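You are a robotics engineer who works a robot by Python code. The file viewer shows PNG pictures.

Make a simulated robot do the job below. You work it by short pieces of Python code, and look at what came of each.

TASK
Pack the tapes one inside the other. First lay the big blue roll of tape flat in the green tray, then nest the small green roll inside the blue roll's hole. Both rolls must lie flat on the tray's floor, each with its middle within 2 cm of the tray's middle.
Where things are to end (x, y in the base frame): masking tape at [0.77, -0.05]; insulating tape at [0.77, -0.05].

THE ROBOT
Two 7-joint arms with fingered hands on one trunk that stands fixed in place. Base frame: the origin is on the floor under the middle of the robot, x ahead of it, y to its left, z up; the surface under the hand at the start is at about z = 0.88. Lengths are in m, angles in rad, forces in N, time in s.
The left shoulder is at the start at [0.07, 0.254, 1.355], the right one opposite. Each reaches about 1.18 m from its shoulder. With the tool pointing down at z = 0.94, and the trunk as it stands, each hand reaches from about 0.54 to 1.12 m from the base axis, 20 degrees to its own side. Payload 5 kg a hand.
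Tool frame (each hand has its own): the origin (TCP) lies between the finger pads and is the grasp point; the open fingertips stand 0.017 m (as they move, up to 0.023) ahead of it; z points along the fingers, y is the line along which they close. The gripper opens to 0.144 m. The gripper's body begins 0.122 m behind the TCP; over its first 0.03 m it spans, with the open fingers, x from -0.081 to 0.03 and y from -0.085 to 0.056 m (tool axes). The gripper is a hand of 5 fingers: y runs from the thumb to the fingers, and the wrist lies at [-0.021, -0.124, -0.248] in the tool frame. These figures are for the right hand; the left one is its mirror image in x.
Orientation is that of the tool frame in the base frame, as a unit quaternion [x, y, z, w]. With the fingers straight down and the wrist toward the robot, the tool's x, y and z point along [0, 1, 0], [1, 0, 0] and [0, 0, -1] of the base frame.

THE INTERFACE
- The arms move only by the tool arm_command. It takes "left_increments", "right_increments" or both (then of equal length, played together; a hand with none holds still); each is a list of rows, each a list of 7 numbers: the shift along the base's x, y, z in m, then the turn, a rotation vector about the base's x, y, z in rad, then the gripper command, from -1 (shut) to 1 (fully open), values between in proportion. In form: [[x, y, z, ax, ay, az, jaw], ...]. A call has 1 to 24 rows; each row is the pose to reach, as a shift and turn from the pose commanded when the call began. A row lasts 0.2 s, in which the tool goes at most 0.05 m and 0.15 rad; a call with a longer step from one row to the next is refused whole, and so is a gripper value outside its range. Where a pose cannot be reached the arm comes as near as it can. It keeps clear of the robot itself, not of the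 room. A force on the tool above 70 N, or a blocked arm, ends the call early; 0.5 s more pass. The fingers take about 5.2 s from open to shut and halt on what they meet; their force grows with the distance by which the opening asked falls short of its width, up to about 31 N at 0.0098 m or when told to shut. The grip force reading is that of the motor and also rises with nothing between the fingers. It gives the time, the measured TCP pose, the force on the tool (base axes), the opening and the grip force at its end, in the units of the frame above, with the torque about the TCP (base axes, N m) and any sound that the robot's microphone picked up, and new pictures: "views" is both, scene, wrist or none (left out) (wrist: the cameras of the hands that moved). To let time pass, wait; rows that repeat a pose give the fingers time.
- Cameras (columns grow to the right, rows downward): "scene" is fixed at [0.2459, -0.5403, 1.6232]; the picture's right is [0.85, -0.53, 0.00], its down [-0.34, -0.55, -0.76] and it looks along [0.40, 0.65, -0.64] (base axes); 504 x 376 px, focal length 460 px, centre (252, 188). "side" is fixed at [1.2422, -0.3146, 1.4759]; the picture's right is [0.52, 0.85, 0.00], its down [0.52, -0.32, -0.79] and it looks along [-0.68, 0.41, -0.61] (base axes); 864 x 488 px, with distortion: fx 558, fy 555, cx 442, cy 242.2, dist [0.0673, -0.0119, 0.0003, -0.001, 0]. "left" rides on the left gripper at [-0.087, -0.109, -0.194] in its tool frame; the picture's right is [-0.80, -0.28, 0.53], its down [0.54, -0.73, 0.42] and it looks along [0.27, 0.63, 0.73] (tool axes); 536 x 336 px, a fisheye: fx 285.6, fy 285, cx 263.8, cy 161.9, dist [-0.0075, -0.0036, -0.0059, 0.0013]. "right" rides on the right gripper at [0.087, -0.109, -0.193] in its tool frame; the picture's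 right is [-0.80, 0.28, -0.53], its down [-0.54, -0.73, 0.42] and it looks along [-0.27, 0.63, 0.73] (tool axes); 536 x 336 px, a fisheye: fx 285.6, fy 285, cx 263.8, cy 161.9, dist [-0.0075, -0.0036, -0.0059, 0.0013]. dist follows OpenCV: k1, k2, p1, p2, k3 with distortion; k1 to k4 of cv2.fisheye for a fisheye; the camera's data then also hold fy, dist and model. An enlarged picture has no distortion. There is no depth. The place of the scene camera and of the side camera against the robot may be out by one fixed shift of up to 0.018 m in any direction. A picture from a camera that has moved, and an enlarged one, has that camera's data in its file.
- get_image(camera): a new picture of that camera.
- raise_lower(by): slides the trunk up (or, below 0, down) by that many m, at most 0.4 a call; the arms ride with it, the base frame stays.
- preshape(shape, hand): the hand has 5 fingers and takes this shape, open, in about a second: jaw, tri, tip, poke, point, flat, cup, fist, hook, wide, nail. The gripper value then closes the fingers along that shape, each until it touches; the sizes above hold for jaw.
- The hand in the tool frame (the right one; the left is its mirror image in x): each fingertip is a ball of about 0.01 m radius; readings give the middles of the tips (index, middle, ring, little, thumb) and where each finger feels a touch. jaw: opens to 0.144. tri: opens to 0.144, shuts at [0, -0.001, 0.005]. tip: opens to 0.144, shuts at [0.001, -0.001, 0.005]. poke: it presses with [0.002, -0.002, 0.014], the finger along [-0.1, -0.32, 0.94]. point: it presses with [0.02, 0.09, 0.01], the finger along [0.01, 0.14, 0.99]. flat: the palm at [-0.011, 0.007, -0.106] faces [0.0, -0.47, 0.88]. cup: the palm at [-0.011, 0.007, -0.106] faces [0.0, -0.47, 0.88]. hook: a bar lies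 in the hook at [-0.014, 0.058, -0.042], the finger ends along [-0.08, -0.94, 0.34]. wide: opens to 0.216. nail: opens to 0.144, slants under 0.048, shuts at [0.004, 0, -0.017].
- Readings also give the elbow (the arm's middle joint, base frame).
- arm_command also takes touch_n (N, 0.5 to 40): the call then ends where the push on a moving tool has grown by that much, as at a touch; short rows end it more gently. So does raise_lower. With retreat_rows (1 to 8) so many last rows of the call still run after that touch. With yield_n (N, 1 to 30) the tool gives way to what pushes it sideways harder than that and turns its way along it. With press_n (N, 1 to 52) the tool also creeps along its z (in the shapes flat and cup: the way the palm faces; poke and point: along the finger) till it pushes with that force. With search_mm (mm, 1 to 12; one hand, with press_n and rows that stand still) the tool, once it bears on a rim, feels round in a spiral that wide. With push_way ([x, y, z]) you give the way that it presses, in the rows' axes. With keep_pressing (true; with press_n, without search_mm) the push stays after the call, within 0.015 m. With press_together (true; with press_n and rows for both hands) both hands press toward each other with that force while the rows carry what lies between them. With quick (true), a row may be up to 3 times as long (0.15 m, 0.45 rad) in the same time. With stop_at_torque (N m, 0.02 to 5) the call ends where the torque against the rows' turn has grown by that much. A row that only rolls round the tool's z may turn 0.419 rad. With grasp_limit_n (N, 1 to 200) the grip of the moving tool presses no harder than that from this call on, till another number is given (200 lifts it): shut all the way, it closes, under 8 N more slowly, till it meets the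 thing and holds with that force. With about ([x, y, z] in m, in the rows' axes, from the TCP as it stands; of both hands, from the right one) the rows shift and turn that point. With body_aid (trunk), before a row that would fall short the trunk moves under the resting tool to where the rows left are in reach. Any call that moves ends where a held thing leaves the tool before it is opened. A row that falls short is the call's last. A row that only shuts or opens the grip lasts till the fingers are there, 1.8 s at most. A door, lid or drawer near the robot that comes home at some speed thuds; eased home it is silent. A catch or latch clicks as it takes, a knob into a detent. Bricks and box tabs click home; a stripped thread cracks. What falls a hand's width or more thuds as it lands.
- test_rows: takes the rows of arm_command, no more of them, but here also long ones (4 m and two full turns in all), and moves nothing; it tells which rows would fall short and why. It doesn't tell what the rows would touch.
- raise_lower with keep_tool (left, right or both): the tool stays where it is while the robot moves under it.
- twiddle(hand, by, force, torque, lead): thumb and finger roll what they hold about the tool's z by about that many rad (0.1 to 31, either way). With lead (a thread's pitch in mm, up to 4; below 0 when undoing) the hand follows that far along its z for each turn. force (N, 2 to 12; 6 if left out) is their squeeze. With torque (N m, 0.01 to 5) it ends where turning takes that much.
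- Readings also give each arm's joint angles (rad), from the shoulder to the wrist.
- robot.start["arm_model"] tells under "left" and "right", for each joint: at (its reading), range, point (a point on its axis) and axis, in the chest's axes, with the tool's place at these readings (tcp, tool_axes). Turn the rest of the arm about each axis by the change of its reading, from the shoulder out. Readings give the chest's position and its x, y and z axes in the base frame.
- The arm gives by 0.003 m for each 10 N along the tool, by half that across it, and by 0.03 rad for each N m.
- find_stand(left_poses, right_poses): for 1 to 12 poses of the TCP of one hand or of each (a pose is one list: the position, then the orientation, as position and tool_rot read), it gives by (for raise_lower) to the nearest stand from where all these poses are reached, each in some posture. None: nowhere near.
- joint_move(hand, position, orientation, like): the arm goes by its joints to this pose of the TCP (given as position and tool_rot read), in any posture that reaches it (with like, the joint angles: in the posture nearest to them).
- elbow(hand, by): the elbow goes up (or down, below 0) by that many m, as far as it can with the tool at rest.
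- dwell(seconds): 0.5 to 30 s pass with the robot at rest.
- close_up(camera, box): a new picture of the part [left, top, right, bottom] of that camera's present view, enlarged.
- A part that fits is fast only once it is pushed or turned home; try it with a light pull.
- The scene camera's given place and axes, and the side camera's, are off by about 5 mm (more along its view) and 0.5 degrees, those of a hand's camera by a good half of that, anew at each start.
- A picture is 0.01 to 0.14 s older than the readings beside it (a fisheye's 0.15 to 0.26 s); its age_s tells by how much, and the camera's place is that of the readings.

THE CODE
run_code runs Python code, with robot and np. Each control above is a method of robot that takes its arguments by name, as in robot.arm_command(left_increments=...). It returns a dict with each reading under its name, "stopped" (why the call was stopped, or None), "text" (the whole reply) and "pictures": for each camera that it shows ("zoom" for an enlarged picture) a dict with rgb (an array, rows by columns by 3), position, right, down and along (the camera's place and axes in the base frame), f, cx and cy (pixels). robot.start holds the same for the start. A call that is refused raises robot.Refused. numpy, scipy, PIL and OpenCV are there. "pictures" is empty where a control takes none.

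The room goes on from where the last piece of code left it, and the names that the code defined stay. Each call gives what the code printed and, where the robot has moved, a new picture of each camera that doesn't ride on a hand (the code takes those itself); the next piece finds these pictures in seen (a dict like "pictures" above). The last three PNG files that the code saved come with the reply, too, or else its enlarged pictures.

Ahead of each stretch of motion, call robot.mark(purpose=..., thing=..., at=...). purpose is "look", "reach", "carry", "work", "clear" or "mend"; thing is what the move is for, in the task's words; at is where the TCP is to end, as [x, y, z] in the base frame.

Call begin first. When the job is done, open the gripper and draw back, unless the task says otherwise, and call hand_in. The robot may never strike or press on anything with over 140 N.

Request:
begin()

```text
The code runs in /workdir/runs/start0.
time_s: 0.0
left_position: [0.7125, 0.4166, 1.1756]
left_tool_rot: [0.707, 0.707, -0.001, -0.001]
left_contact_force: [-0.2, 0.0, -0.7]
left_moment: [-0.01, 0.01, 0.01]
left_grip_width: 0.144
left_grip_force: 0.1
left_shape: jaw
left_fingertips: [[-0.0089, 0.0807, 0.004], [0.0156, 0.0812, 0.0057], [0.0383, 0.0826, -0.0004], [0.061, 0.0792, -0.0268], [-0.0002, -0.0831, 0.0031]]
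left_joint angles: [0.717, 0.866, -0.215, 1.995, 0.878, -1.751, 0.463]
left_elbow: [0.298, 0.6085, 1.1448]
right_position: [0.7711, -0.3161, 1.1357]
right_tool_rot: [0.707, 0.707, -0.001, -0.001]
right_contact_force: [-0.6, 0.4, 0.0]
right_moment: [0.0, 0.01, 0.05]
right_grip_width: 0.1435
right_grip_force: 0.1
right_shape: jaw
right_fingertips: [[0.0087, 0.0816, 0.005], [-0.0161, 0.082, 0.0057], [-0.0386, 0.0827, 0.0003], [-0.0605, 0.0799, -0.0259], [0.0002, -0.0828, 0.0032]]
right_joint angles: [0.939, 0.841, -0.644, 1.915, 0.838, -1.597, 0.679]
right_elbow: [0.352, -0.5872, 1.1848]
trunk travel left (down, up): [-0.452, 0.488]
chest position: [0.006, 0.0011, 1.3535]
chest axes: [[1.0, -0.0002, -0.0055], [0.0002, 1.0, -0.0003], [0.0055, 0.0003, 1.0]]
at 0 s; pictures: scene, side
```

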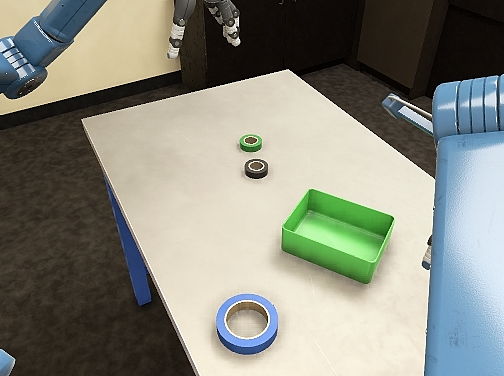

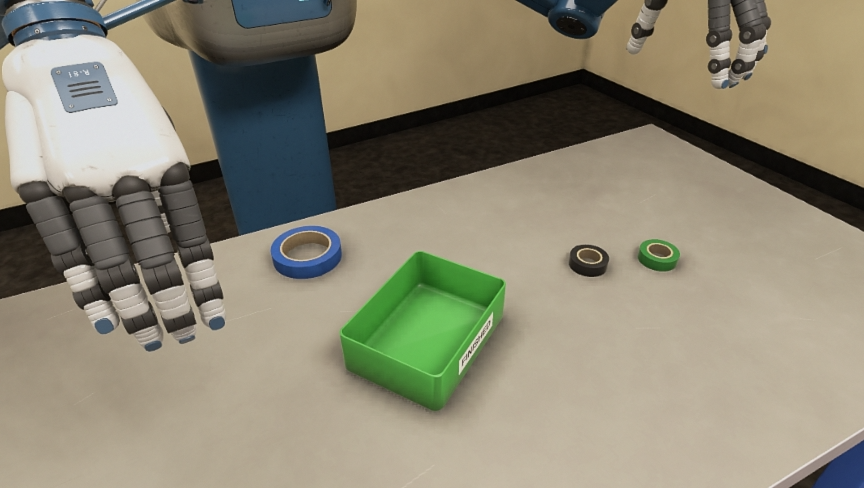

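```python
from PIL import Image
import cv2
print(robot.start.keys())
for k,v in robot.start['pictures'].items():
    print(k,{a:(b if a!='rgb' else b.shape) for a,b in v.items()})
print(robot.start['arm_model'])
Z={}
def cu(name,cam,box):
    r=robot.close_up(camera=cam,box=box)
    p=r['pictures']['zoom']; Z[name]=p
    Image.fromarray(p['rgb']).save(name+'.png')
    print(name,{a:(b if a!='rgb' else b.shape) for a,b in p.items()})
    return p
cu('sc_blue','scene',[202,280,292,370])
cu('si_blue','side',[256,205,356,295])
cu('si_tray','side',[325,235,525,425])
```

```text
dict_keys(['stopped', 'text', 'time_s', 'left_position', 'left_tool_rot', 'left_contact_force', 'left_moment', 'left_grip_width', 'left_grip_force', 'left_shape', 'left_fingertips', 'left_joint angles', 'left_elbow', 'right_position', 'right_tool_rot', 'right_contact_force', 'right_moment', 'right_grip_width', 'right_grip_force', 'right_shape', 'right_fingertips', 'right_joint angles', 'right_elbow', 'trunk travel left (down, up)', 'chest position', 'chest axes', 'pictures', 'arm_model'])
scene {'position': array([ 0.2459, -0.5403,  1.6232]), 'right': array([ 0.851 , -0.5252,  0.    ]), 'down': array([-0.3384, -0.5483, -0.7648]), 'along': array([ 0.4017,  0.6508, -0.6443]), 'f': 459.7, 'cx': 252.0, 'cy': 188.0, 'age_s': 0.03, 'rgb': (376, 504, 3)}
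right {'position': array([ 0.6627, -0.2289,  1.3287]), 'right': array([ 0.284 , -0.7961,  0.5344]), 'down': array([-0.7255, -0.5428, -0.423 ]), 'along': array([ 0.6269, -0.2676, -0.7317]), 'f': 285.6, 'cx': 263.8, 'cy': 161.9, 'fy': 285.0, 'dist': array([-0.0075, -0.0036, -0.0059,  0.0013]), 'model': 'fisheye', 'age_s': 0.197, 'rgb': (336, 536, 3)}
left {'position': array([0.6036, 0.3293, 1.3688]), 'right': array([-0.2839, -0.7965, -0.5339]), 'down': array([-0.726 ,  0.5423, -0.4228]), 'along': array([ 0.6263,  0.2676, -0.7323]), 'f': 285.6, 'cx': 263.8, 'cy': 161.9, 'fy': 285.0, 'dist': array([-0.0075, -0.0036, -0.0059,  0.0013]), 'model': 'fisheye', 'age_s': 0.206, 'rgb': (336, 536, 3)}
side {'position': array([ 1.2422, -0.3146,  1.4759]), 'right': array([0.5209, 0.8536, 0.    ]), 'down': array([ 0.518 , -0.3161, -0.7948]), 'along': array([-0.6785,  0.414 , -0.6069]), 'f': 558.0, 'cx': 442.0, 'cy': 242.2, 'fy': 555.0, 'dist': array([ 0.0673, -0.0119,  0.0003, -0.001 ,  0.    ]), 'model': 'radial', 'age_s': 0.045, 'rgb': (488, 864, 3)}
{'left': {'at': [0.71681, 0.86638, -0.21502, 1.99561, 0.87755, -1.74987, 0.46321], 'range': [[-1.15192, 2.96706], [-0.40143, 2.56563], [-2.56563, 2.56563], [0.03491, 2.51327], [-2.86234, 2.86234], [-2.00713, 2.00713], [-3.00197, 3.00197]], 'point': [[0.0626, 0.1713, 0.0008], [0.0626, 0.2533, 0.0009], [0.1227, 0.3603, -0.0673], [0.2925, 0.6051, -0.208], [0.3999, 0.5667, -0.1223], [0.573, 0.4374, 0.0767], [0.6065, 0.4374, 0.0331]], 'axis': [[0.0, -1.0, -0.0003], [0.7504, -0.0002, 0.661], [-0.4281, -0.7621, 0.4857], [0.332, -0.6325, -0.6998], [-0.5894, 0.4402, -0.6774], [-0.3543, -0.8944, -0.2729], [-0.6095, -0.0005, 0.7928]], 'slides': [False, False, False, False, False, False, False], 'tcp': [0.6997, 0.4162, -0.1704], 'tool_axes': [[0.0, 1.0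, 0.0006], [1.0, 0.0, 0.0096], [0.0096, 0.0006, -1.0]]}, 'right': {'at': [0.93916, 0.8409, -0.64315, 1.91463, 0.83741, -1.59785, 0.67841], 'range': [[-1.15192, 2.96706], [-0.40143, 2.56563], [-2.56563, 2.56563], [0.03491, 2.51327], [-2.86234, 2.86234], [-2.00713, 2.00713], [-3.00197, 3.00197]], 'point': [[0.0626, -0.1721, 0.0007], [0.0626, -0.2542, 0.0007], [0.1384, -0.3588, -0.0542], [0.3447, -0.5888, -0.1687], [0.4554, -0.522, -0.1085], [0.6317, -0.3376, 0.0371], [0.6652, -0.3376, -0.0065]], 'axis': [[0.0, -1.0, -0.0003], [-0.586, 0.0003, -0.8103], [0.5403, -0.7451, -0.391], [-0.1317, -0.5338, 0.8353], [0.6003, 0.6276, 0.4957], [0.4978, -0.7783, 0.3826], [0.6096, 0.0002, -0.7927]], 'slides': [False, False, False, False, False, False, False], 'tcp': [0.7584, -0.3163, -0.2099], 'tool_axes': [[-0.0005, 1.0, -0.0001], [1.0, 0.0005, 0.0097], [0.0097, -0.0001, -1.0]]}}
sc_blue {'position': array([ 0.2459, -0.5403,  1.6232]), 'right': array([ 0.851 , -0.5252,  0.    ]), 'down': array([-0.3384, -0.5483, -0.7648]), 'along': array([ 0.4017,  0.6508, -0.6443]), 'f': 1920.3, 'cx': 272.9, 'cy': -384.4, 'age_s': 0.03, 'rgb': (376, 504, 3)}
si_blue {'position': array([ 1.2422, -0.3146,  1.4759]), 'right': array([0.5209, 0.8536, 0.    ]), 'down': array([ 0.518 , -0.3161, -0.7948]), 'along': array([-0.6785,  0.414 , -0.6069]), 'f': 3007.9, 'cx': 1160.4, 'cy': 201.0, 'age_s': 0.045, 'rgb': (486, 864, 3)}
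si_tray {'position': array([ 1.2422, -0.3146,  1.4759]), 'right': array([0.5209, 0.8536, 0.    ]), 'down': array([ 0.518 , -0.3161, -0.7948]), 'along': array([-0.6785,  0.414 , -0.6069]), 'f': 1431.4, 'cx': 475.1, 'cy': 18.4, 'age_s': 0.045, 'rgb': (486, 864, 3)}
at 0 s; pictures: sc_blue.png, si_blue.png, si_tray.png
```

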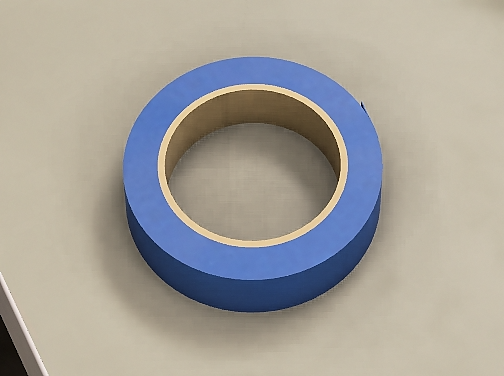

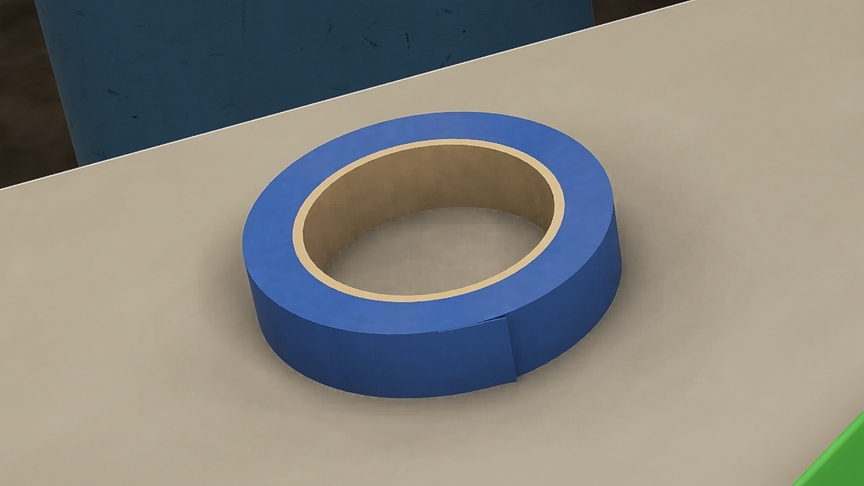

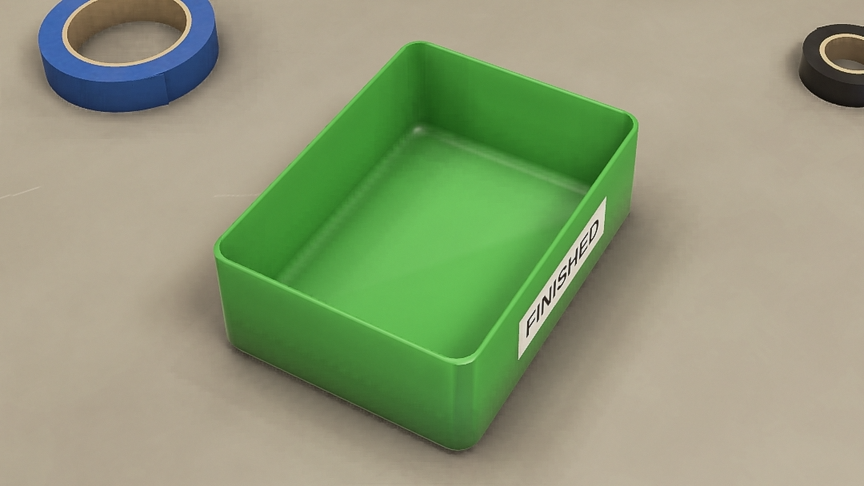

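```python
cu('sc_green','scene',[220,122,284,186])
cu('si_green','side',[618,215,700,297])
cu('sc_tray','scene',[270,175,410,295])
```

```text
sc_green {'position': array([ 0.2459, -0.5403,  1.6232]), 'right': array([ 0.851 , -0.5252,  0.    ]), 'down': array([-0.3384, -0.5483, -0.7648]), 'along': array([ 0.4017,  0.6508, -0.6443]), 'f': 2700.5, 'cx': 252.0, 'cy': 387.8, 'age_s': 0.03, 'rgb': (376, 504, 3)}
si_green {'position': array([ 1.2422, -0.3146,  1.4759]), 'right': array([0.5209, 0.8536, 0.    ]), 'down': array([ 0.518 , -0.3161, -0.7948]), 'along': array([-0.6785,  0.414 , -0.6069]), 'f': 3314.1, 'cx': -844.4, 'cy': 161.4, 'age_s': 0.045, 'rgb': (486, 864, 3)}
sc_tray {'position': array([ 0.2459, -0.5403,  1.6232]), 'right': array([ 0.851 , -0.5252,  0.    ]), 'down': array([-0.3384, -0.5483, -0.7648]), 'along': array([ 0.4017,  0.6508, -0.6443]), 'f': 1440.2, 'cx': -23.7, 'cy': 40.7, 'age_s': 0.03, 'rgb': (376, 504, 3)}
at 0 s; pictures: sc_green.png, si_green.png, sc_tray.png
```

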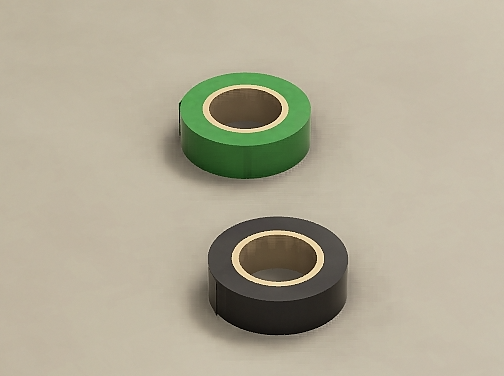

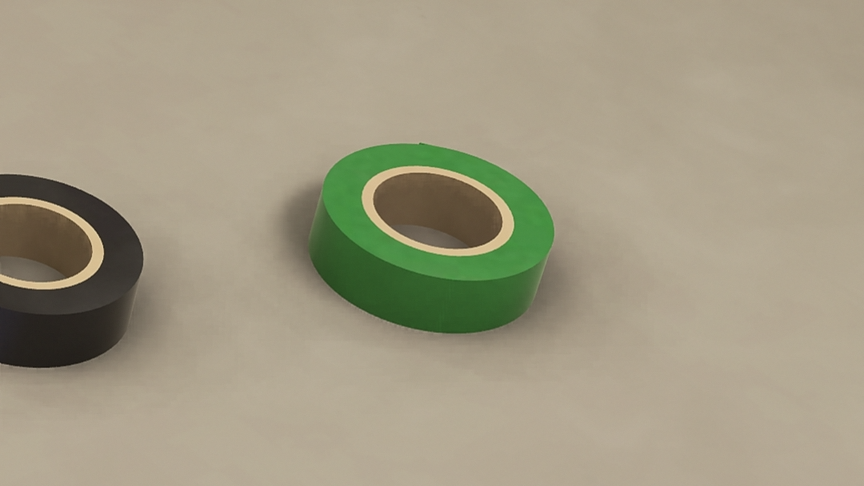

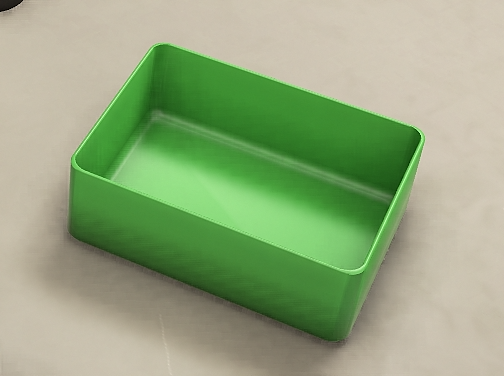

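```python
for c in ['left','right']:
    p=robot.get_image(camera=c)['pictures'][c]; Z[c+'0']=p
    Image.fromarray(p['rgb']).resize((1072,672),Image.LANCZOS).save(c+'0.png')
```

```text
at 0 s; pictures: left0.png, right0.png
```

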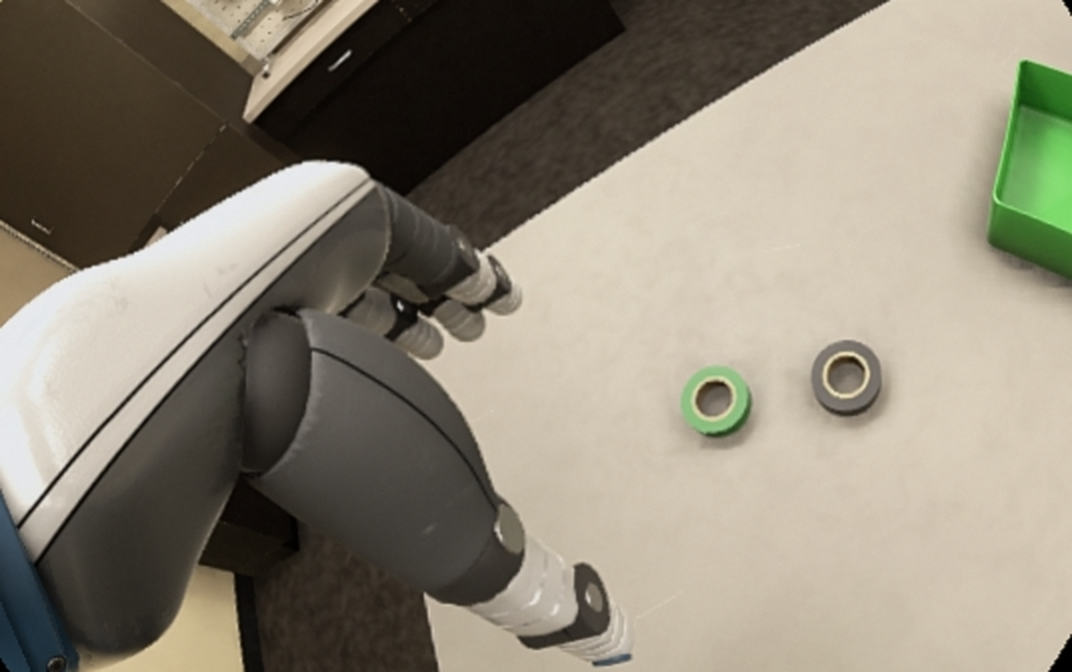

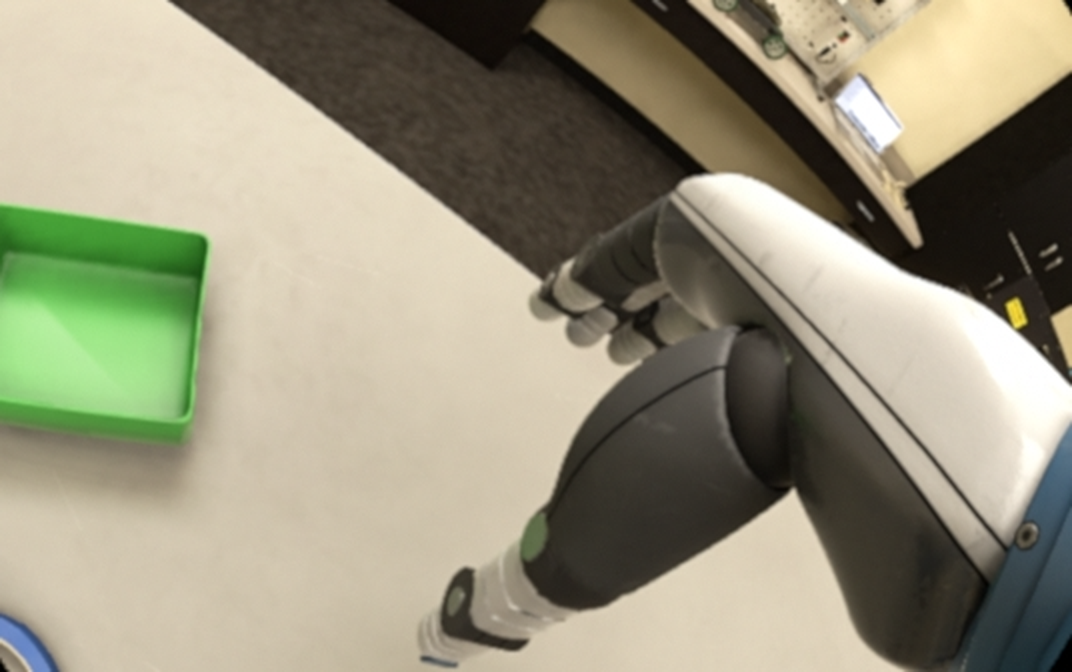

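```python
from scipy.spatial.transform import Rotation as Rot
from scipy.optimize import least_squares
def ray(p,u,v):
    f=p['f']; fy=p.get('fy',f)
    K=np.array([[f,0,p['cx']],[0,fy,p['cy']],[0,0,1.]])
    m=p.get('model')
    pt=np.array([[[u,v]]],float)
    if m=='fisheye': x,y=cv2.fisheye.undistortPoints(pt,K,np.array(p['dist'],float))[0,0]
    elif m=='radial': x,y=cv2.undistortPoints(pt,K,np.array(p['dist'],float))[0,0]
    else: x,y=(u-p['cx'])/f,(v-p['cy'])/fy
    d=p['right']*x+p['down']*y+p['along']
    return d/np.linalg.norm(d)
def proj(p,X):
    X=np.atleast_2d(np.array(X,float))-p['position']
    c=np.stack([X@p['right'],X@p['down'],X@p['along']],1)
    f=p['f']; fy=p.get('fy',f)
    K=np.array([[f,0,p['cx']],[0,fy,p['cy']],[0,0,1.]])
    m=p.get('model')
    if m=='fisheye': return cv2.fisheye.projectPoints(c[None],np.zeros(3),np.zeros(3),K,np.array(p['dist'],float))[0][0]
    if m=='radial': return cv2.projectPoints(c,np.zeros(3),np.zeros(3),K,np.array(p['dist'],float))[0][:,0]
    return np.stack([c[:,0]/c[:,2]*f+p['cx'],c[:,1]/c[:,2]*fy+p['cy']],1)
def onz(p,u,v,z):
    d=ray(p,u,v); return p['position']+d*(z-p['position'][2])/d[2]
def tri(obs):
    A=np.zeros((3,3));b=np.zeros(3)
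    for p,u,v in obs:
        d=ray(p,u,v);M=np.eye(3)-np.outer(d,d);A+=M;b+=M@p['position']
    X=np.linalg.solve(A,b)
    return X.round(4),[round(float(np.linalg.norm(np.cross(X-p['position'],ray(p,u,v)))),4) for p,u,v in obs]
print('blue top',tri([(Z['sc_blue'],253,165.5),(Z['si_blue'],429,219.5)]))
print('green top',tri([(Z['sc_green'],246,108),(Z['si_green'],438,211)]))
print('green top',tri([(Z['sc_green'],246,108),(Z['si_green'],438,211),(Z['left0'],715/2,400/2)]))
for z in (0.89,0.90,0.91):
    print(z,onz(Z['sc_green'],246,108,z),onz(Z['si_green'],438,211,z),onz(Z['left0'],715/2,400/2,z))
# tray corners
cs={'near-left':((158,43),(636,119)),}
pairs=[((73,165),(414,41)),((158,43),(636,119)),((423,133),(464,364)),((357,273),(216,252))]
for a,b in pairs: print(tri([(Z['sc_tray'],*a),(Z['si_tray'],*b)]))
# fingertips as check
st=robot.start
for h in ['left','right']:
    R=Rot.from_quat(st[h+'_tool_rot']).as_matrix()
    T=np.array(st[h+'_position'])+np.array(st[h+'_fingertips'])@R.T
    print(h,T.round(4)); 
    for c in ['scene','side']: print(c,proj(st['pictures'][c],T).round(1).tolist())
```

```text
blue top (array([ 0.4926, -0.1238,  0.9038]), [0.0004, 0.0004])
green top (array([0.8053, 0.3728, 0.8979]), [0.0021, 0.0021])
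green top (array([0.8064, 0.3663, 0.9022]), [0.0045, 0.0039, 0.0038])
0.89 [0.81017307 0.37938303 0.89      ] [0.79795813 0.3856562  0.89      ] [0.81365546 0.36381521 0.89      ]
0.9 [0.80247704 0.36683962 0.9       ] [0.80554034 0.3737044  0.9       ] [0.80926833 0.36309434 0.9       ]
0.91 [0.79478101 0.35429621 0.91      ] [0.81312256 0.3617526  0.91      ] [0.80488121 0.36237347 0.91      ]
(array([6.541e-01, 8.000e-04, 9.490e-01]), [0.0013, 0.0013])
(array([0.7784, 0.0721, 0.9481]), [0.0014, 0.0014])
(array([ 0.874 , -0.0972,  0.9474]), [0.0015, 0.0015])
(array([ 0.7493, -0.1666,  0.9478]), [0.001, 0.001])
left [[0.7932 0.4077 1.1714]
 [0.7937 0.4322 1.1697]
 [0.7951 0.4549 1.1758]
 [0.7918 0.4776 1.2022]
 [0.6294 0.4164 1.1727]]
scene [[238.9, 41.5], [234.1, 38.8], [230.0, 33.3], [224.1, 20.2], [176.1, 54.5]]
side [[717.7, 85.3], [729.4, 82.9], [742.4, 75.6], [757.5, 53.0], [633.0, 50.4]]
right [[ 0.8527 -0.3074  1.1305]
 [ 0.8531 -0.3322  1.1298]
 [ 0.8538 -0.3547  1.1352]
 [ 0.8511 -0.3766  1.1614]
 [ 0.6883 -0.3159  1.1327]]
scene [[506.1, 216.3], [520.6, 226.1], [536.1, 232.5], [556.7, 229.7], [437.8, 261.6]]
side [[208.6, 325.4], [177.2, 337.9], [144.9, 345.0], [100.8, 330.8], [160.2, 228.9]]
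at 0 s; pictures: none, as the robot has not moved
```

```python
def tips(r,h):
    R=Rot.from_quat(r[h+'_tool_rot']).as_matrix()
    return np.array(r[h+'_position'])+np.array(r[h+'_fingertips'])@R.T
def cuq(name,cam,box):
    p=robot.close_up(camera=cam,box=box)['pictures']['zoom']; Z[name]=p; return p
def draw_tips(p,T,name,s=1):
    im=cv2.resize(p['rgb'].copy(),None,fx=s,fy=s,interpolation=cv2.INTER_CUBIC)
    for X,uv in zip(T,proj(p,T)):
        rad=0.01*p['f']/((X-p['position'])@p['along'])
        cv2.circle(im,(int(uv[0]*s),int(uv[1]*s)),int(rad*s),(255,0,0),1)
    Image.fromarray(im).save(name+'.png')
draw_tips(cuq('si_rf','side',[70,250,250,370]),tips(st,'right'),'si_rf')
draw_tips(cuq('si_lf','side',[610,0,790,100]),tips(st,'left'),'si_lf')
draw_tips(cuq('sc_lf','scene',[160,0,250,66]),tips(st,'left'),'sc_lf',2)
```

```text
at 0 s; pictures: si_rf.png, si_lf.png, sc_lf.png
```

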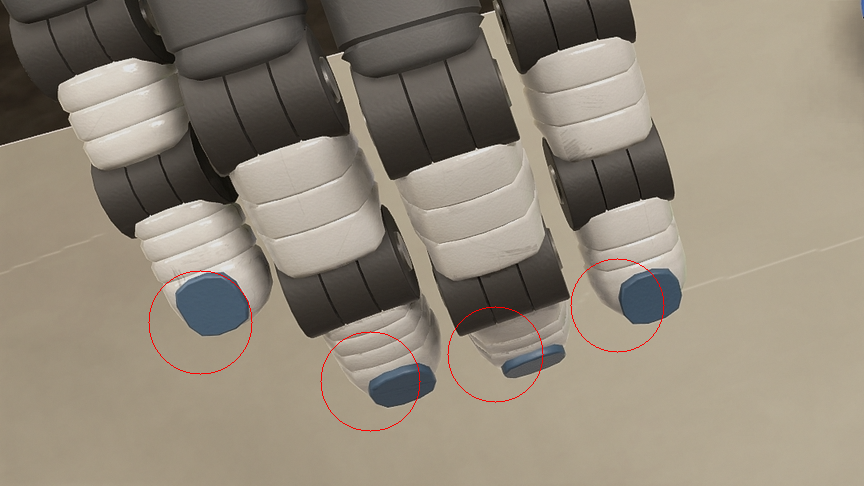

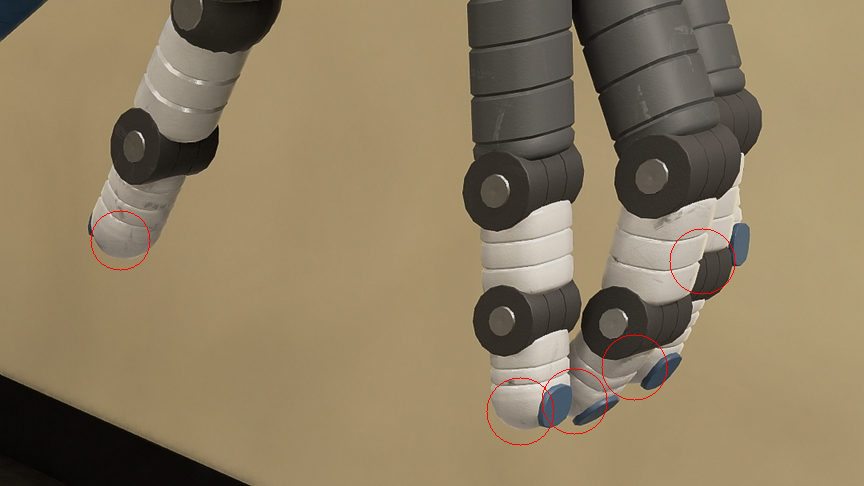

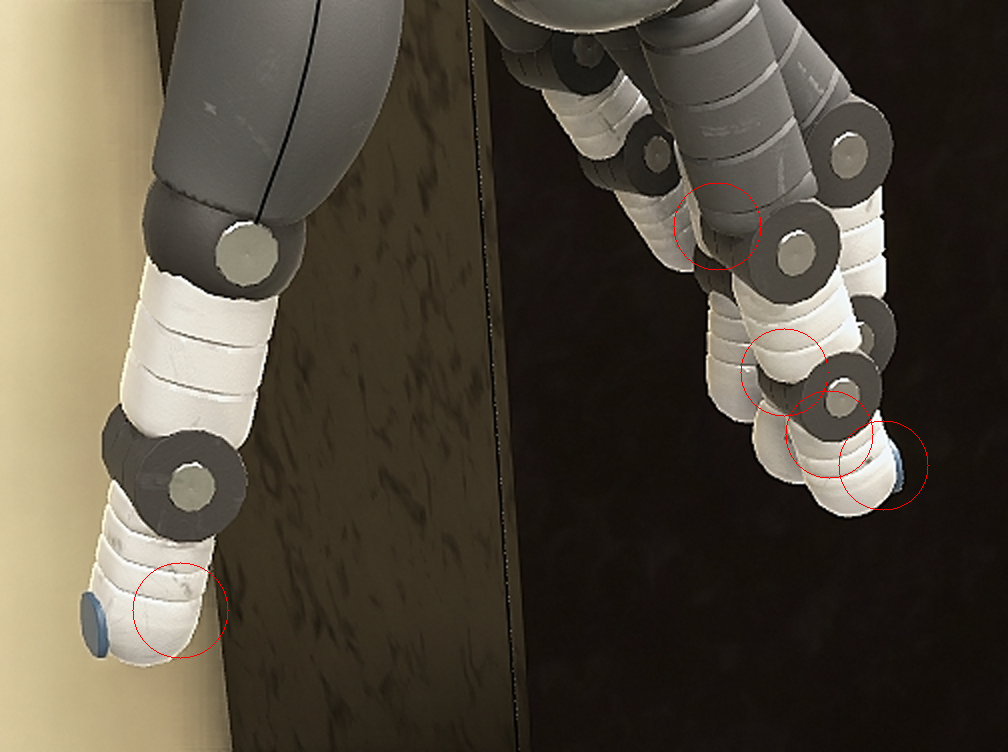

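```python
p=cuq('l_rolls','left',[330,160,450,230]); Image.fromarray(p['rgb']).resize((1072,672),Image.LANCZOS).save('a.png')
p=cuq('r_tray','right',[0,90,120,230]); Image.fromarray(p['rgb']).resize((1072,672),Image.LANCZOS).save('b.png')
p=cuq('l_f','left',[170,100,340,336]); draw_tips(p,tips(st,'left'),'c',2)
for n in ['l_rolls','r_tray','l_f']: print({a:(b if a!='rgb' else b.shape) for a,b in Z[n].items()})
```

```text
{'position': array([0.6036, 0.3293, 1.3688]), 'right': array([-0.2839, -0.7965, -0.5339]), 'down': array([-0.726 ,  0.5423, -0.4228]), 'along': array([ 0.6263,  0.2676, -0.7323]), 'f': 972.1, 'cx': -229.8, 'cy': 131.2, 'age_s': 0.206, 'rgb': (536, 536, 3)}
{'position': array([ 0.6627, -0.2289,  1.3287]), 'right': array([ 0.284 , -0.7961,  0.5344]), 'down': array([-0.7255, -0.5428, -0.423 ]), 'along': array([ 0.6269, -0.2676, -0.7317]), 'f': 623.5, 'cx': 880.1, 'cy': 274.5, 'age_s': 0.197, 'rgb': (536, 536, 3)}
{'position': array([0.6036, 0.3293, 1.3688]), 'right': array([-0.2839, -0.7965, -0.5339]), 'down': array([-0.726 ,  0.5423, -0.4228]), 'along': array([ 0.6263,  0.2676, -0.7323]), 'f': 554.1, 'cx': 289.8, 'cy': 127.1, 'age_s': 0.206, 'rgb': (536, 536, 3)}
at 0 s; pictures: a.png, b.png, c.png
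```

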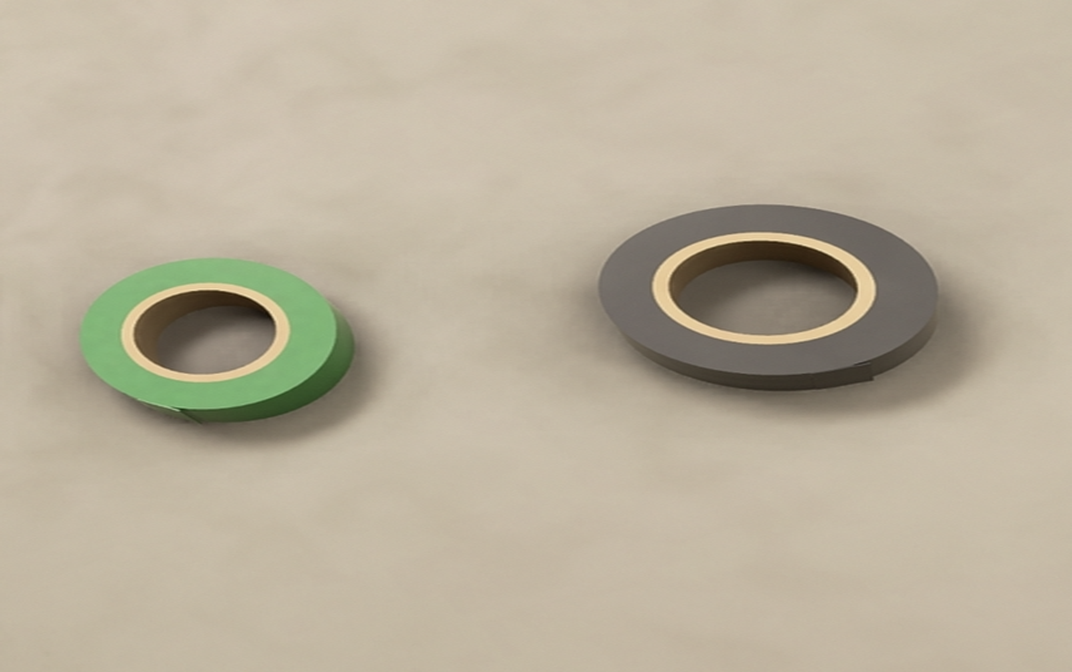

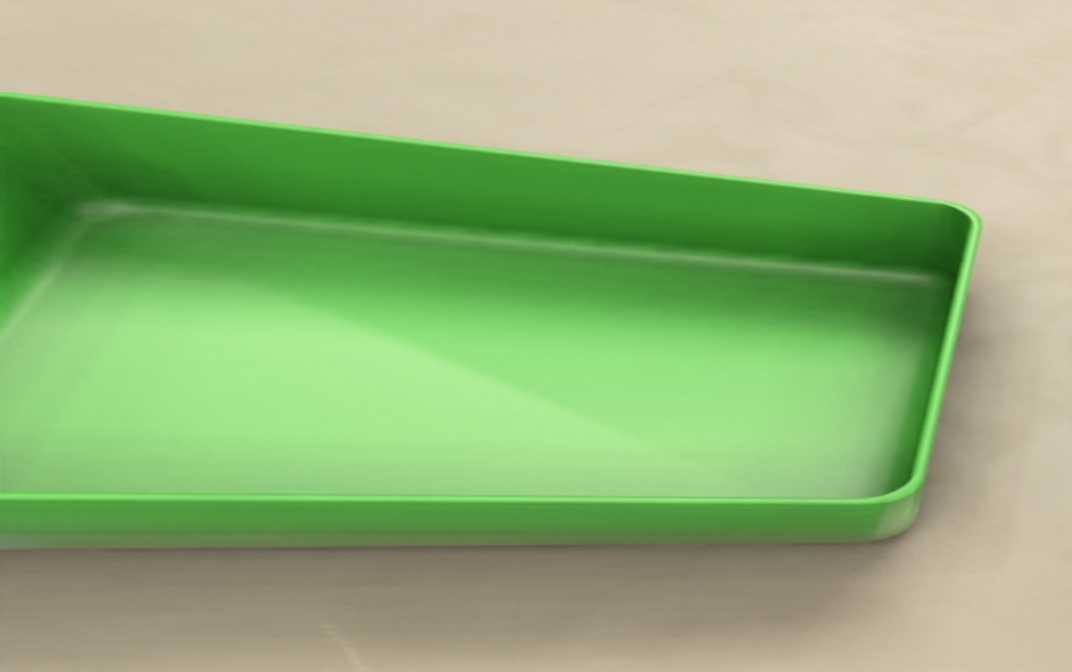

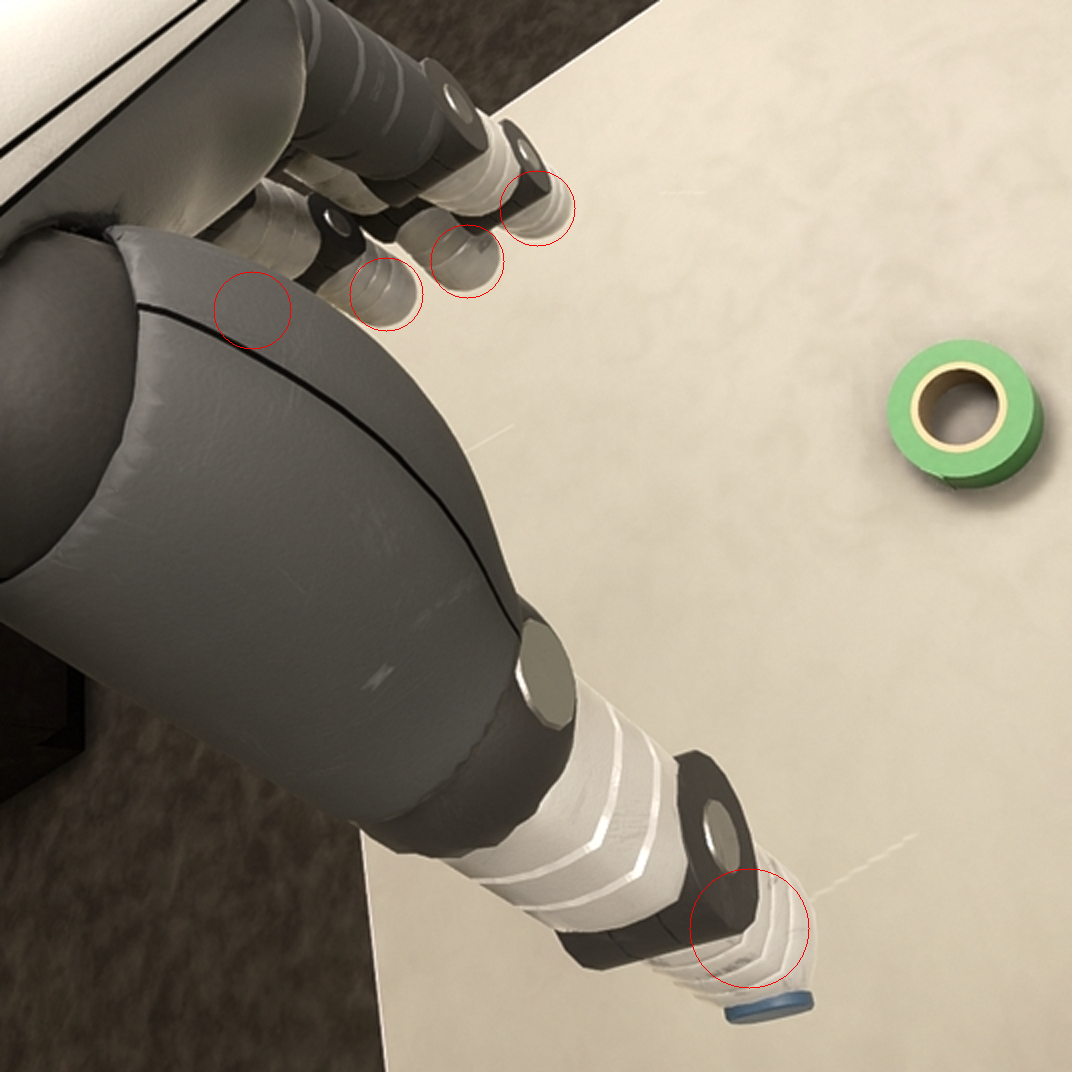

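```python
def sv(p,name,s=2):
    Image.fromarray(cv2.resize(p['rgb'],None,fx=s,fy=s,interpolation=cv2.INTER_CUBIC)).save(name+'.png')
p=cuq('r_f','right',[196,100,366,336]); draw_tips(p,tips(st,'right'),'a',2)
p=cuq('l_tray','left',[480,20,536,145]); sv(p,'b')
```

```text
at 0 s; pictures: a.png, b.png
```

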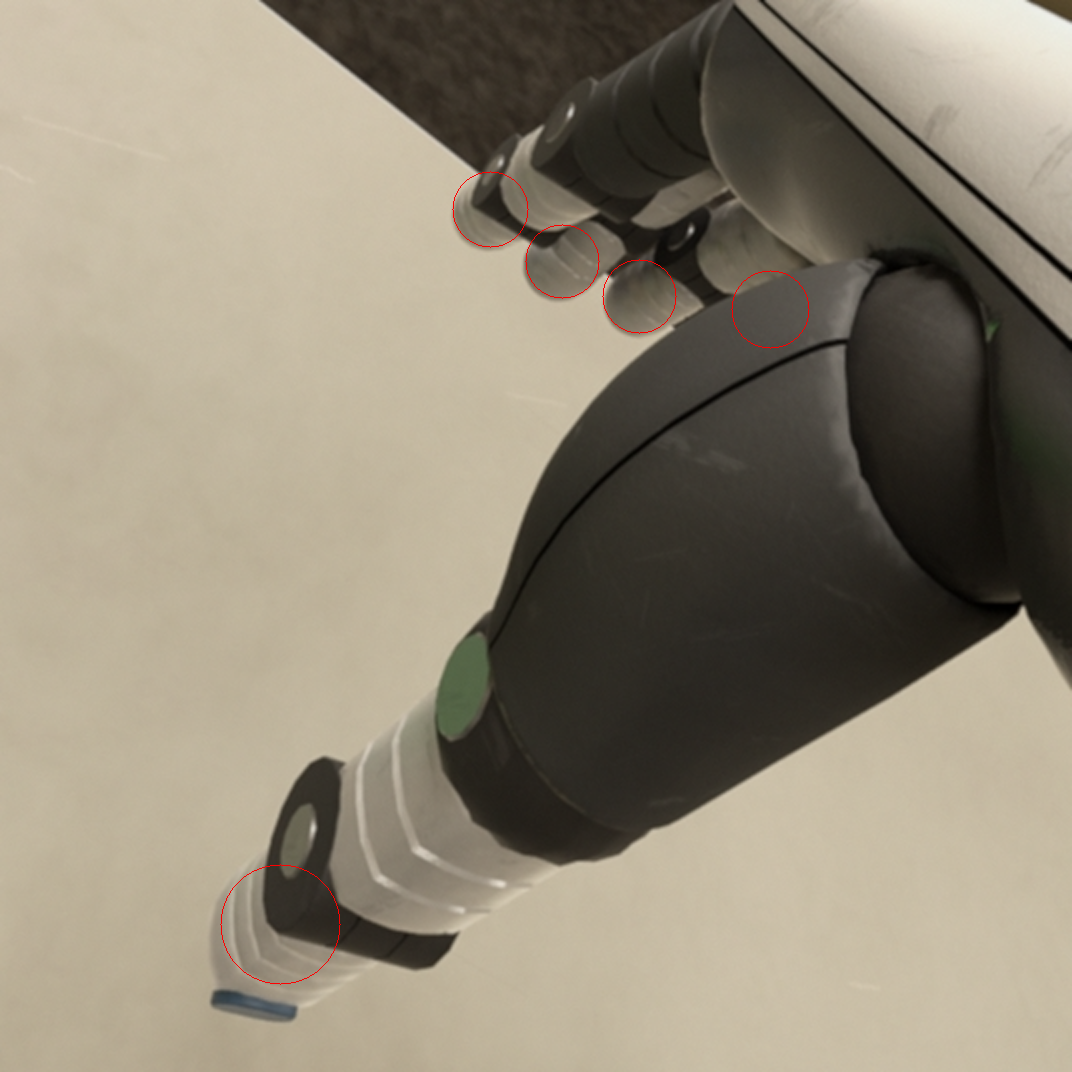

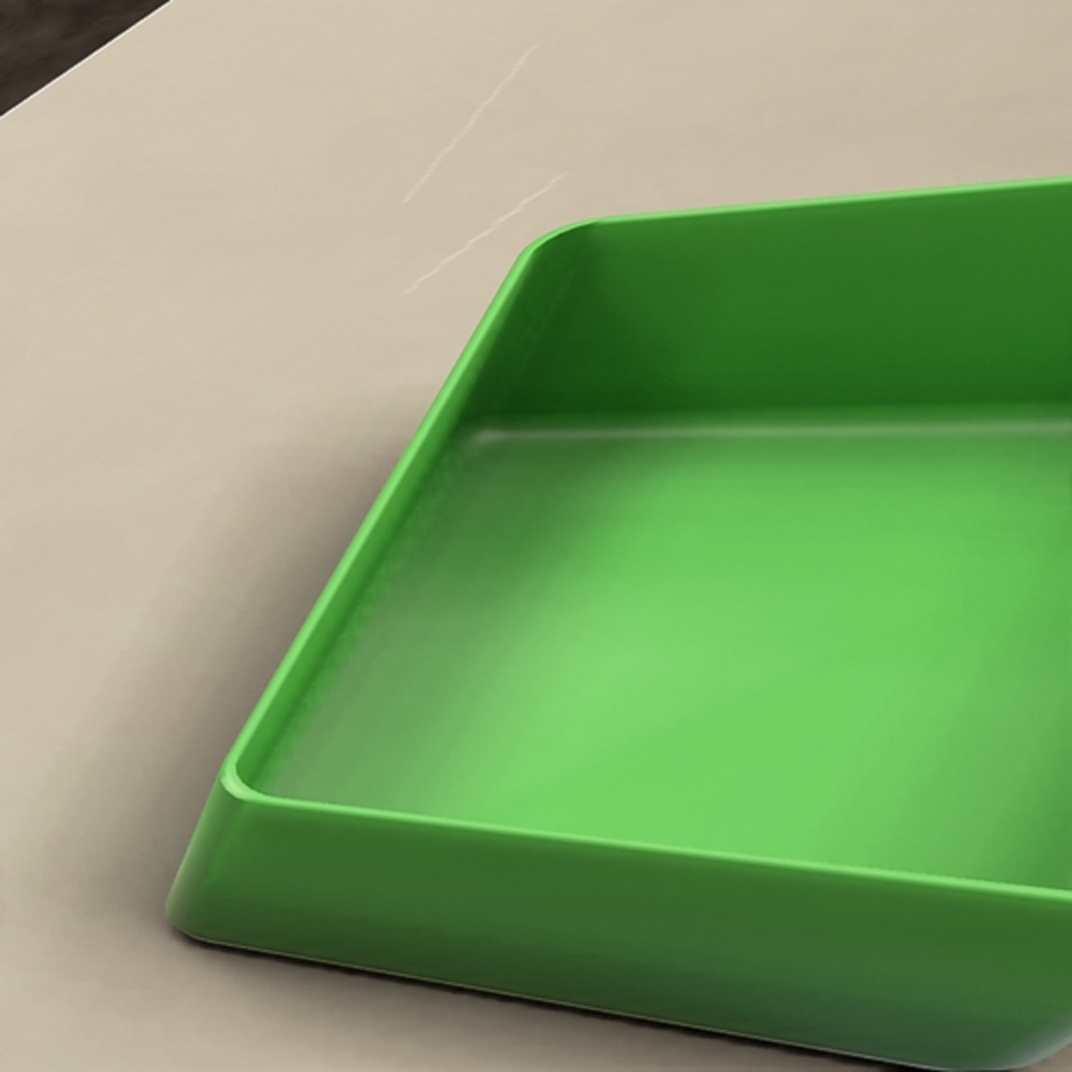

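```python
from scipy.ndimage import map_coordinates, gaussian_filter
CAM=['scene','side','left','right']
CORR={c:np.zeros(6) for c in CAM}
def cor(p,cam,c=None):
    c=CORR[cam] if c is None else c
    A=np.stack([p['right'],p['down'],p['along']],1)
    U,_,Vt=np.linalg.svd(A);A=U@Vt
    q=dict(p); q['position']=p['position']+A@c[:3]
    B=A@Rot.from_rotvec(c[3:]).as_matrix()
    q['right'],q['down'],q['along']=B.T
    return q
def circ(C,r,a): return np.stack([C[0]+r*np.cos(a),C[1]+r*np.sin(a),np.full(len(a),C[2])],1)
def samp(p,uv):
    return np.stack([map_coordinates(p['rgb'][...,k].astype(float),[uv[:,1]-.5,uv[:,0]-.5],order=1,mode='nearest') for k in range(3)],1)
def core_edge(p,C,r0,r1,n=48,angs=None):
    # core/tape boundary: strongest drop of red going outward
    out=[]
    for a in (np.linspace(0,2*np.pi,n,endpoint=False) if angs is None else angs):
        rs=np.linspace(r0,r1,120)
        X=np.stack([C[0]+rs*np.cos(a),C[1]+rs*np.sin(a),np.full(120,C[2])],1)
        uv=proj(p,X); s=gaussian_filter(samp(p,uv)[:,0],2); g=np.gradient(s)
        out.append(uv[np.argmin(g)])
    return np.array(out)
def rays(p,uv): return np.array([ray(p,*x) for x in uv]) if p.get('model') else (lambda d:d/np.linalg.norm(d,axis=1)[:,None])(np.outer((uv[:,0]-p['cx'])/p['f'],p['right'])+np.outer((uv[:,1]-p['cy'])/p['f'],p['down'])+p['along'])
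def onzs(p,uv,z):
    d=rays(p,np.array(uv,float)); return p['position']+d*((z-p['position'][2])/d[:,2])[:,None]
E=[]
for obj,n,cam,uv,rr in [('blue','sc_blue','scene',(253,165),(.037,.047)),('blue','si_blue','side',(429,218),(.037,.047)),
   ('green','sc_green','scene',(246,108),(.016,.026)),('green','si_green','side',(438,210),(.016,.026)),('green','l_rolls','left',(103,333*536/672),(.016,.026)),
   ('black','sc_green','scene',(278,258),(.016,.026)),('black','l_rolls','left',(382,288*536/672),(.016,.026))]:
    C=onz(Z[n],*uv,0.902); e=core_edge(Z[n],C,*rr); E.append((obj,n,cam,e))
    P=onzs(Z[n],e,0.902); r=np.linalg.norm(P[:,:2]-P[:,:2].mean(0),axis=1); print(obj,n,P.mean(0).round(4),r.mean().round(4),r.std().round(4))
# tray rim mid-line points: side id 0:+L(AB) 1:+S(BC) 2:-L(CD) 3:-S(DA)
k=536/672
TL=[('sc_tray','scene',0,[(80,150),(148,52)]),('sc_tray','scene',1,[(170,44.5),(412,126)]),('sc_tray','scene',2,[(422,143),(366,264)]),('sc_tray','scene',3,[(82,171),(345,272)]),
('si_tray','side',0,[(425,42),(625,112)]),('si_tray','side',1,[(635,128),(477,354)]),('si_tray','side',2,[(224,258),(447,360)]),('si_tray','side',3,[(220,242),(402,48)]),
('r_tray','right',1,[(10,96*k),(465,201*k)]),('r_tray','right',2,[(487,235*k),(459.5,478*k)]),('r_tray','right',3,[(10,496*k),(430,501*k)]),
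('l_tray','left',0,[(260,130),(118,381)]),('l_tray','left',1,[(305,109.5),(530,90.5)]),('l_tray','left',3,[(130,399.5),(530,446.5)])]
TLs,TRs=tips(st,'left'),tips(st,'right')
FP=[('si_rf','side',TRs[:4],[(636,275),(520,325),(391,350),(221,285)]),('si_lf','side',TLs[[4,0]],[(123,228),(524,397)]),
('sc_lf','scene',TLs[[4,0,1,2,3]],np.array([(146,616),(850,471),(797,439),(750,379),(685,229)])/2),
('l_f','left',TLs[:3],np.array([(535,203),(464,256),(382,290)])/2),('r_f','right',TRs[:3],np.array([(490,212),(561,264),(638,299)])/2)]
def unpack(x):
    cs={c:x[6*i:6*i+6] for i,c in enumerate(CAM)}
    return cs,x[24:27],{'blue':x[27:31],'green':x[31:35],'black':x[35:39]},x[39:45]
def res(x):
    cs,sh,O,T=unpack(x); r=[]
    for c in CAM:
        if c in('scene','side'):
            p=st['pictures'][c];A=np.stack([p['right'],p['down'],p['along']],1)
            r+=list((cs[c][:3]-A.T@sh)/np.array([.003,.003,.006]))+list(cs[c][3:]/0.006)
        else: r+=list(cs[c][:3]/np.array([.002,.002,.003]))+list(cs[c][3:]/0.0035)
    r+=list(sh/0.008)
    for obj,n,cam,e in E:
        o=O[obj];P=onzs(cor(Z[n],cam,cs[cam]),e,o[2]); r+=list((np.linalg.norm(P[:,:2]-o[:2],axis=1)-o[3])/0.0008)
    L=np.array([np.cos(T[3]),np.sin(T[3])]);S=np.array([L[1],-L[0]])
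    for n,cam,s,uv in TL:
        P=onzs(cor(Z[n],cam,cs[cam]),uv,T[2])[:,:2]-T[:2]
        r+=list(([P@L-T[4],P@S-T[5],-P@L-T[4],-P@S-T[5]][s])/0.0007)
    for n,cam,X,uv in FP:
        q=cor(Z[n],cam,cs[cam]); dep=(X-q['position'])@q['along']
        r+=list(((proj(q,X)-np.array(uv))*dep[:,None]/q['f']/0.0012).ravel())
    return np.array(r)
x0=np.r_[np.zeros(27),.4926,-.1238,.904,.04,.806,.366,.9,.02,.77,.26,.9,.02,.765,-.048,.948,2.086,.1,.075]
s=least_squares(res,x0,loss='soft_l1',x_scale=0.003)
cs,sh,O,T=unpack(s.x); CORR.update(cs)
np.set_printoptions(precision=4,suppress=True,linewidth=150)
print(cs,sh,O,T,np.degrees(T[3]),s.cost,len(s.fun),sep='\n')
print(np.sqrt(np.diag(np.linalg.inv(s.jac.T@s.jac)))[27:])
print(s.fun[-62:].round(1))
```

```text
blue sc_blue [ 0.4936 -0.1225  0.902 ] 0.0413 0.0005
blue si_blue [ 0.4891 -0.1224  0.902 ] 0.0417 0.0001
green sc_green [0.8008 0.3642 0.902 ] 0.0202 0.0002
green si_green [0.8067 0.3715 0.902 ] 0.0204 0.0001
green l_rolls [0.8096 0.3629 0.902 ] 0.0204 0.0003
black sc_green [0.7518 0.2576 0.902 ] 0.0203 0.0001
black l_rolls [0.761  0.2544 0.902 ] 0.0205 0.0002
{'scene': array([ 0.0231, -0.003 ,  0.002 , -0.0009, -0.0131, -0.0032]), 'side': array([-0.0058,  0.0057, -0.0027, -0.0002,  0.0044,  0.0005]), 'left': array([ 0.0026, -0.0023,  0.0091, -0.0148, -0.0072,  0.0041]), 'right': array([-0.    , -0.0009,  0.0012,  0.0003,  0.0008,  0.0026])}
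[ 0.0116 -0.0102  0.0034]
{'blue': array([ 0.5045, -0.1295,  0.9078,  0.041 ]), 'green': array([0.8103, 0.3689, 0.8977, 0.0203]), 'black': array([0.7626, 0.2612, 0.8976, 0.0203])}
[ 0.7726 -0.0551  0.9527  2.0784  0.0979  0.0725]
119.08347843062981
618.9237025869365
425
[0.0013 0.0011 0.0014 0.0001 0.0009 0.0012 0.0011 0.0001 0.0009 0.0011 0.0011 0.0001 0.0011 0.0008 0.0012 0.0037 0.0004 0.0004]
[   0.3    4.2   -2.5    1.    -1.8    0.1    2.8    0.    -0.5    0.7    1.3    2.5   -0.1    0.7   -1.8    1.6    0.4    0.1   -0.1    0.3    0.6
    0.6 -239.6   -0.4   -7.  -100.8 -199.8  -38.3    0.5    0.3   -0.4    0.1    0.5    0.3    0.8    1.1   -0.4   -0.5   -0.6   -0.5   -0.8    0.3
    0.     0.     0.2    0.2    0.7   -0.1    0.4    0.6   -0.4   -0.5   -0.5   -0.2   -0.7   -0.2   -0.1    0.3    0.2    0.2    0.4    0.2]
at 0 s; pictures: none, as the robot has not moved
```

```python
print({a:(b if a!='rgb' else b.shape) for a,b in Z['l_tray'].items()})
print(onzs(Z['l_tray'],[(260,130),(118,381),(305,109.5),(530,90.5),(130,399.5),(530,446.5)],0.95))
print(onzs(Z['left0'],[(512,31),(496,100)],0.95))
print(onzs(Z['r_tray'],[(10,96*k),(465,201*k),(487,235*k),(459.5,478*k),(10,496*k),(430,501*k)],0.95))
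P=onzs(Z['sc_blue'],E[0][3],0.902);print(np.linalg.norm(P[:,:2]-P[:,:2].mean(0),axis=1))
```

```text
{'position': array([0.6036, 0.3293, 1.3688]), 'right': array([-0.2839, -0.7965, -0.5339]), 'down': array([-0.726 ,  0.5423, -0.4228]), 'along': array([ 0.6263,  0.2676, -0.7323]), 'f': 642.9, 'cx': -598.6, 'cy': 583.9, 'age_s': 0.206, 'rgb': (536, 536, 3)}
[[ 0.881  -0.1013  0.95  ]
 [ 0.7927  0.0517  0.95  ]
 [ 0.8765 -0.1186  0.95  ]
 [ 0.8169 -0.1523  0.95  ]
 [ 0.7802  0.057   0.95  ]
 [ 0.6787 -0.0013  0.95  ]]
[[ 0.8795 -0.1114  0.95  ]
 [ 0.7885  0.0607  0.95  ]]
[[ 0.7926  0.0575  0.95  ]
 [ 0.8767 -0.0932  0.95  ]
 [ 0.8687 -0.1126  0.95  ]
 [ 0.7639 -0.1715  0.95  ]
 [ 0.6845 -0.0497  0.95  ]
 [ 0.7497 -0.1665  0.95  ]]
[0.0417 0.0417 0.0417 0.0417 0.0417 0.0419 0.0419 0.042  0.0418 0.0418 0.0419 0.0419 0.0418 0.0419 0.0418 0.0418 0.0417 0.0417 0.0415 0.0417 0.0413
 0.0413 0.0413 0.0412 0.0411 0.041  0.0409 0.0408 0.0408 0.0408 0.0406 0.0406 0.0405 0.0406 0.0407 0.0406 0.0408 0.0408 0.0409 0.0409 0.0411 0.0411
 0.0411 0.0412 0.0414 0.0415 0.0415 0.0417]
at 0 s; pictures: none, as the robot has not moved
```

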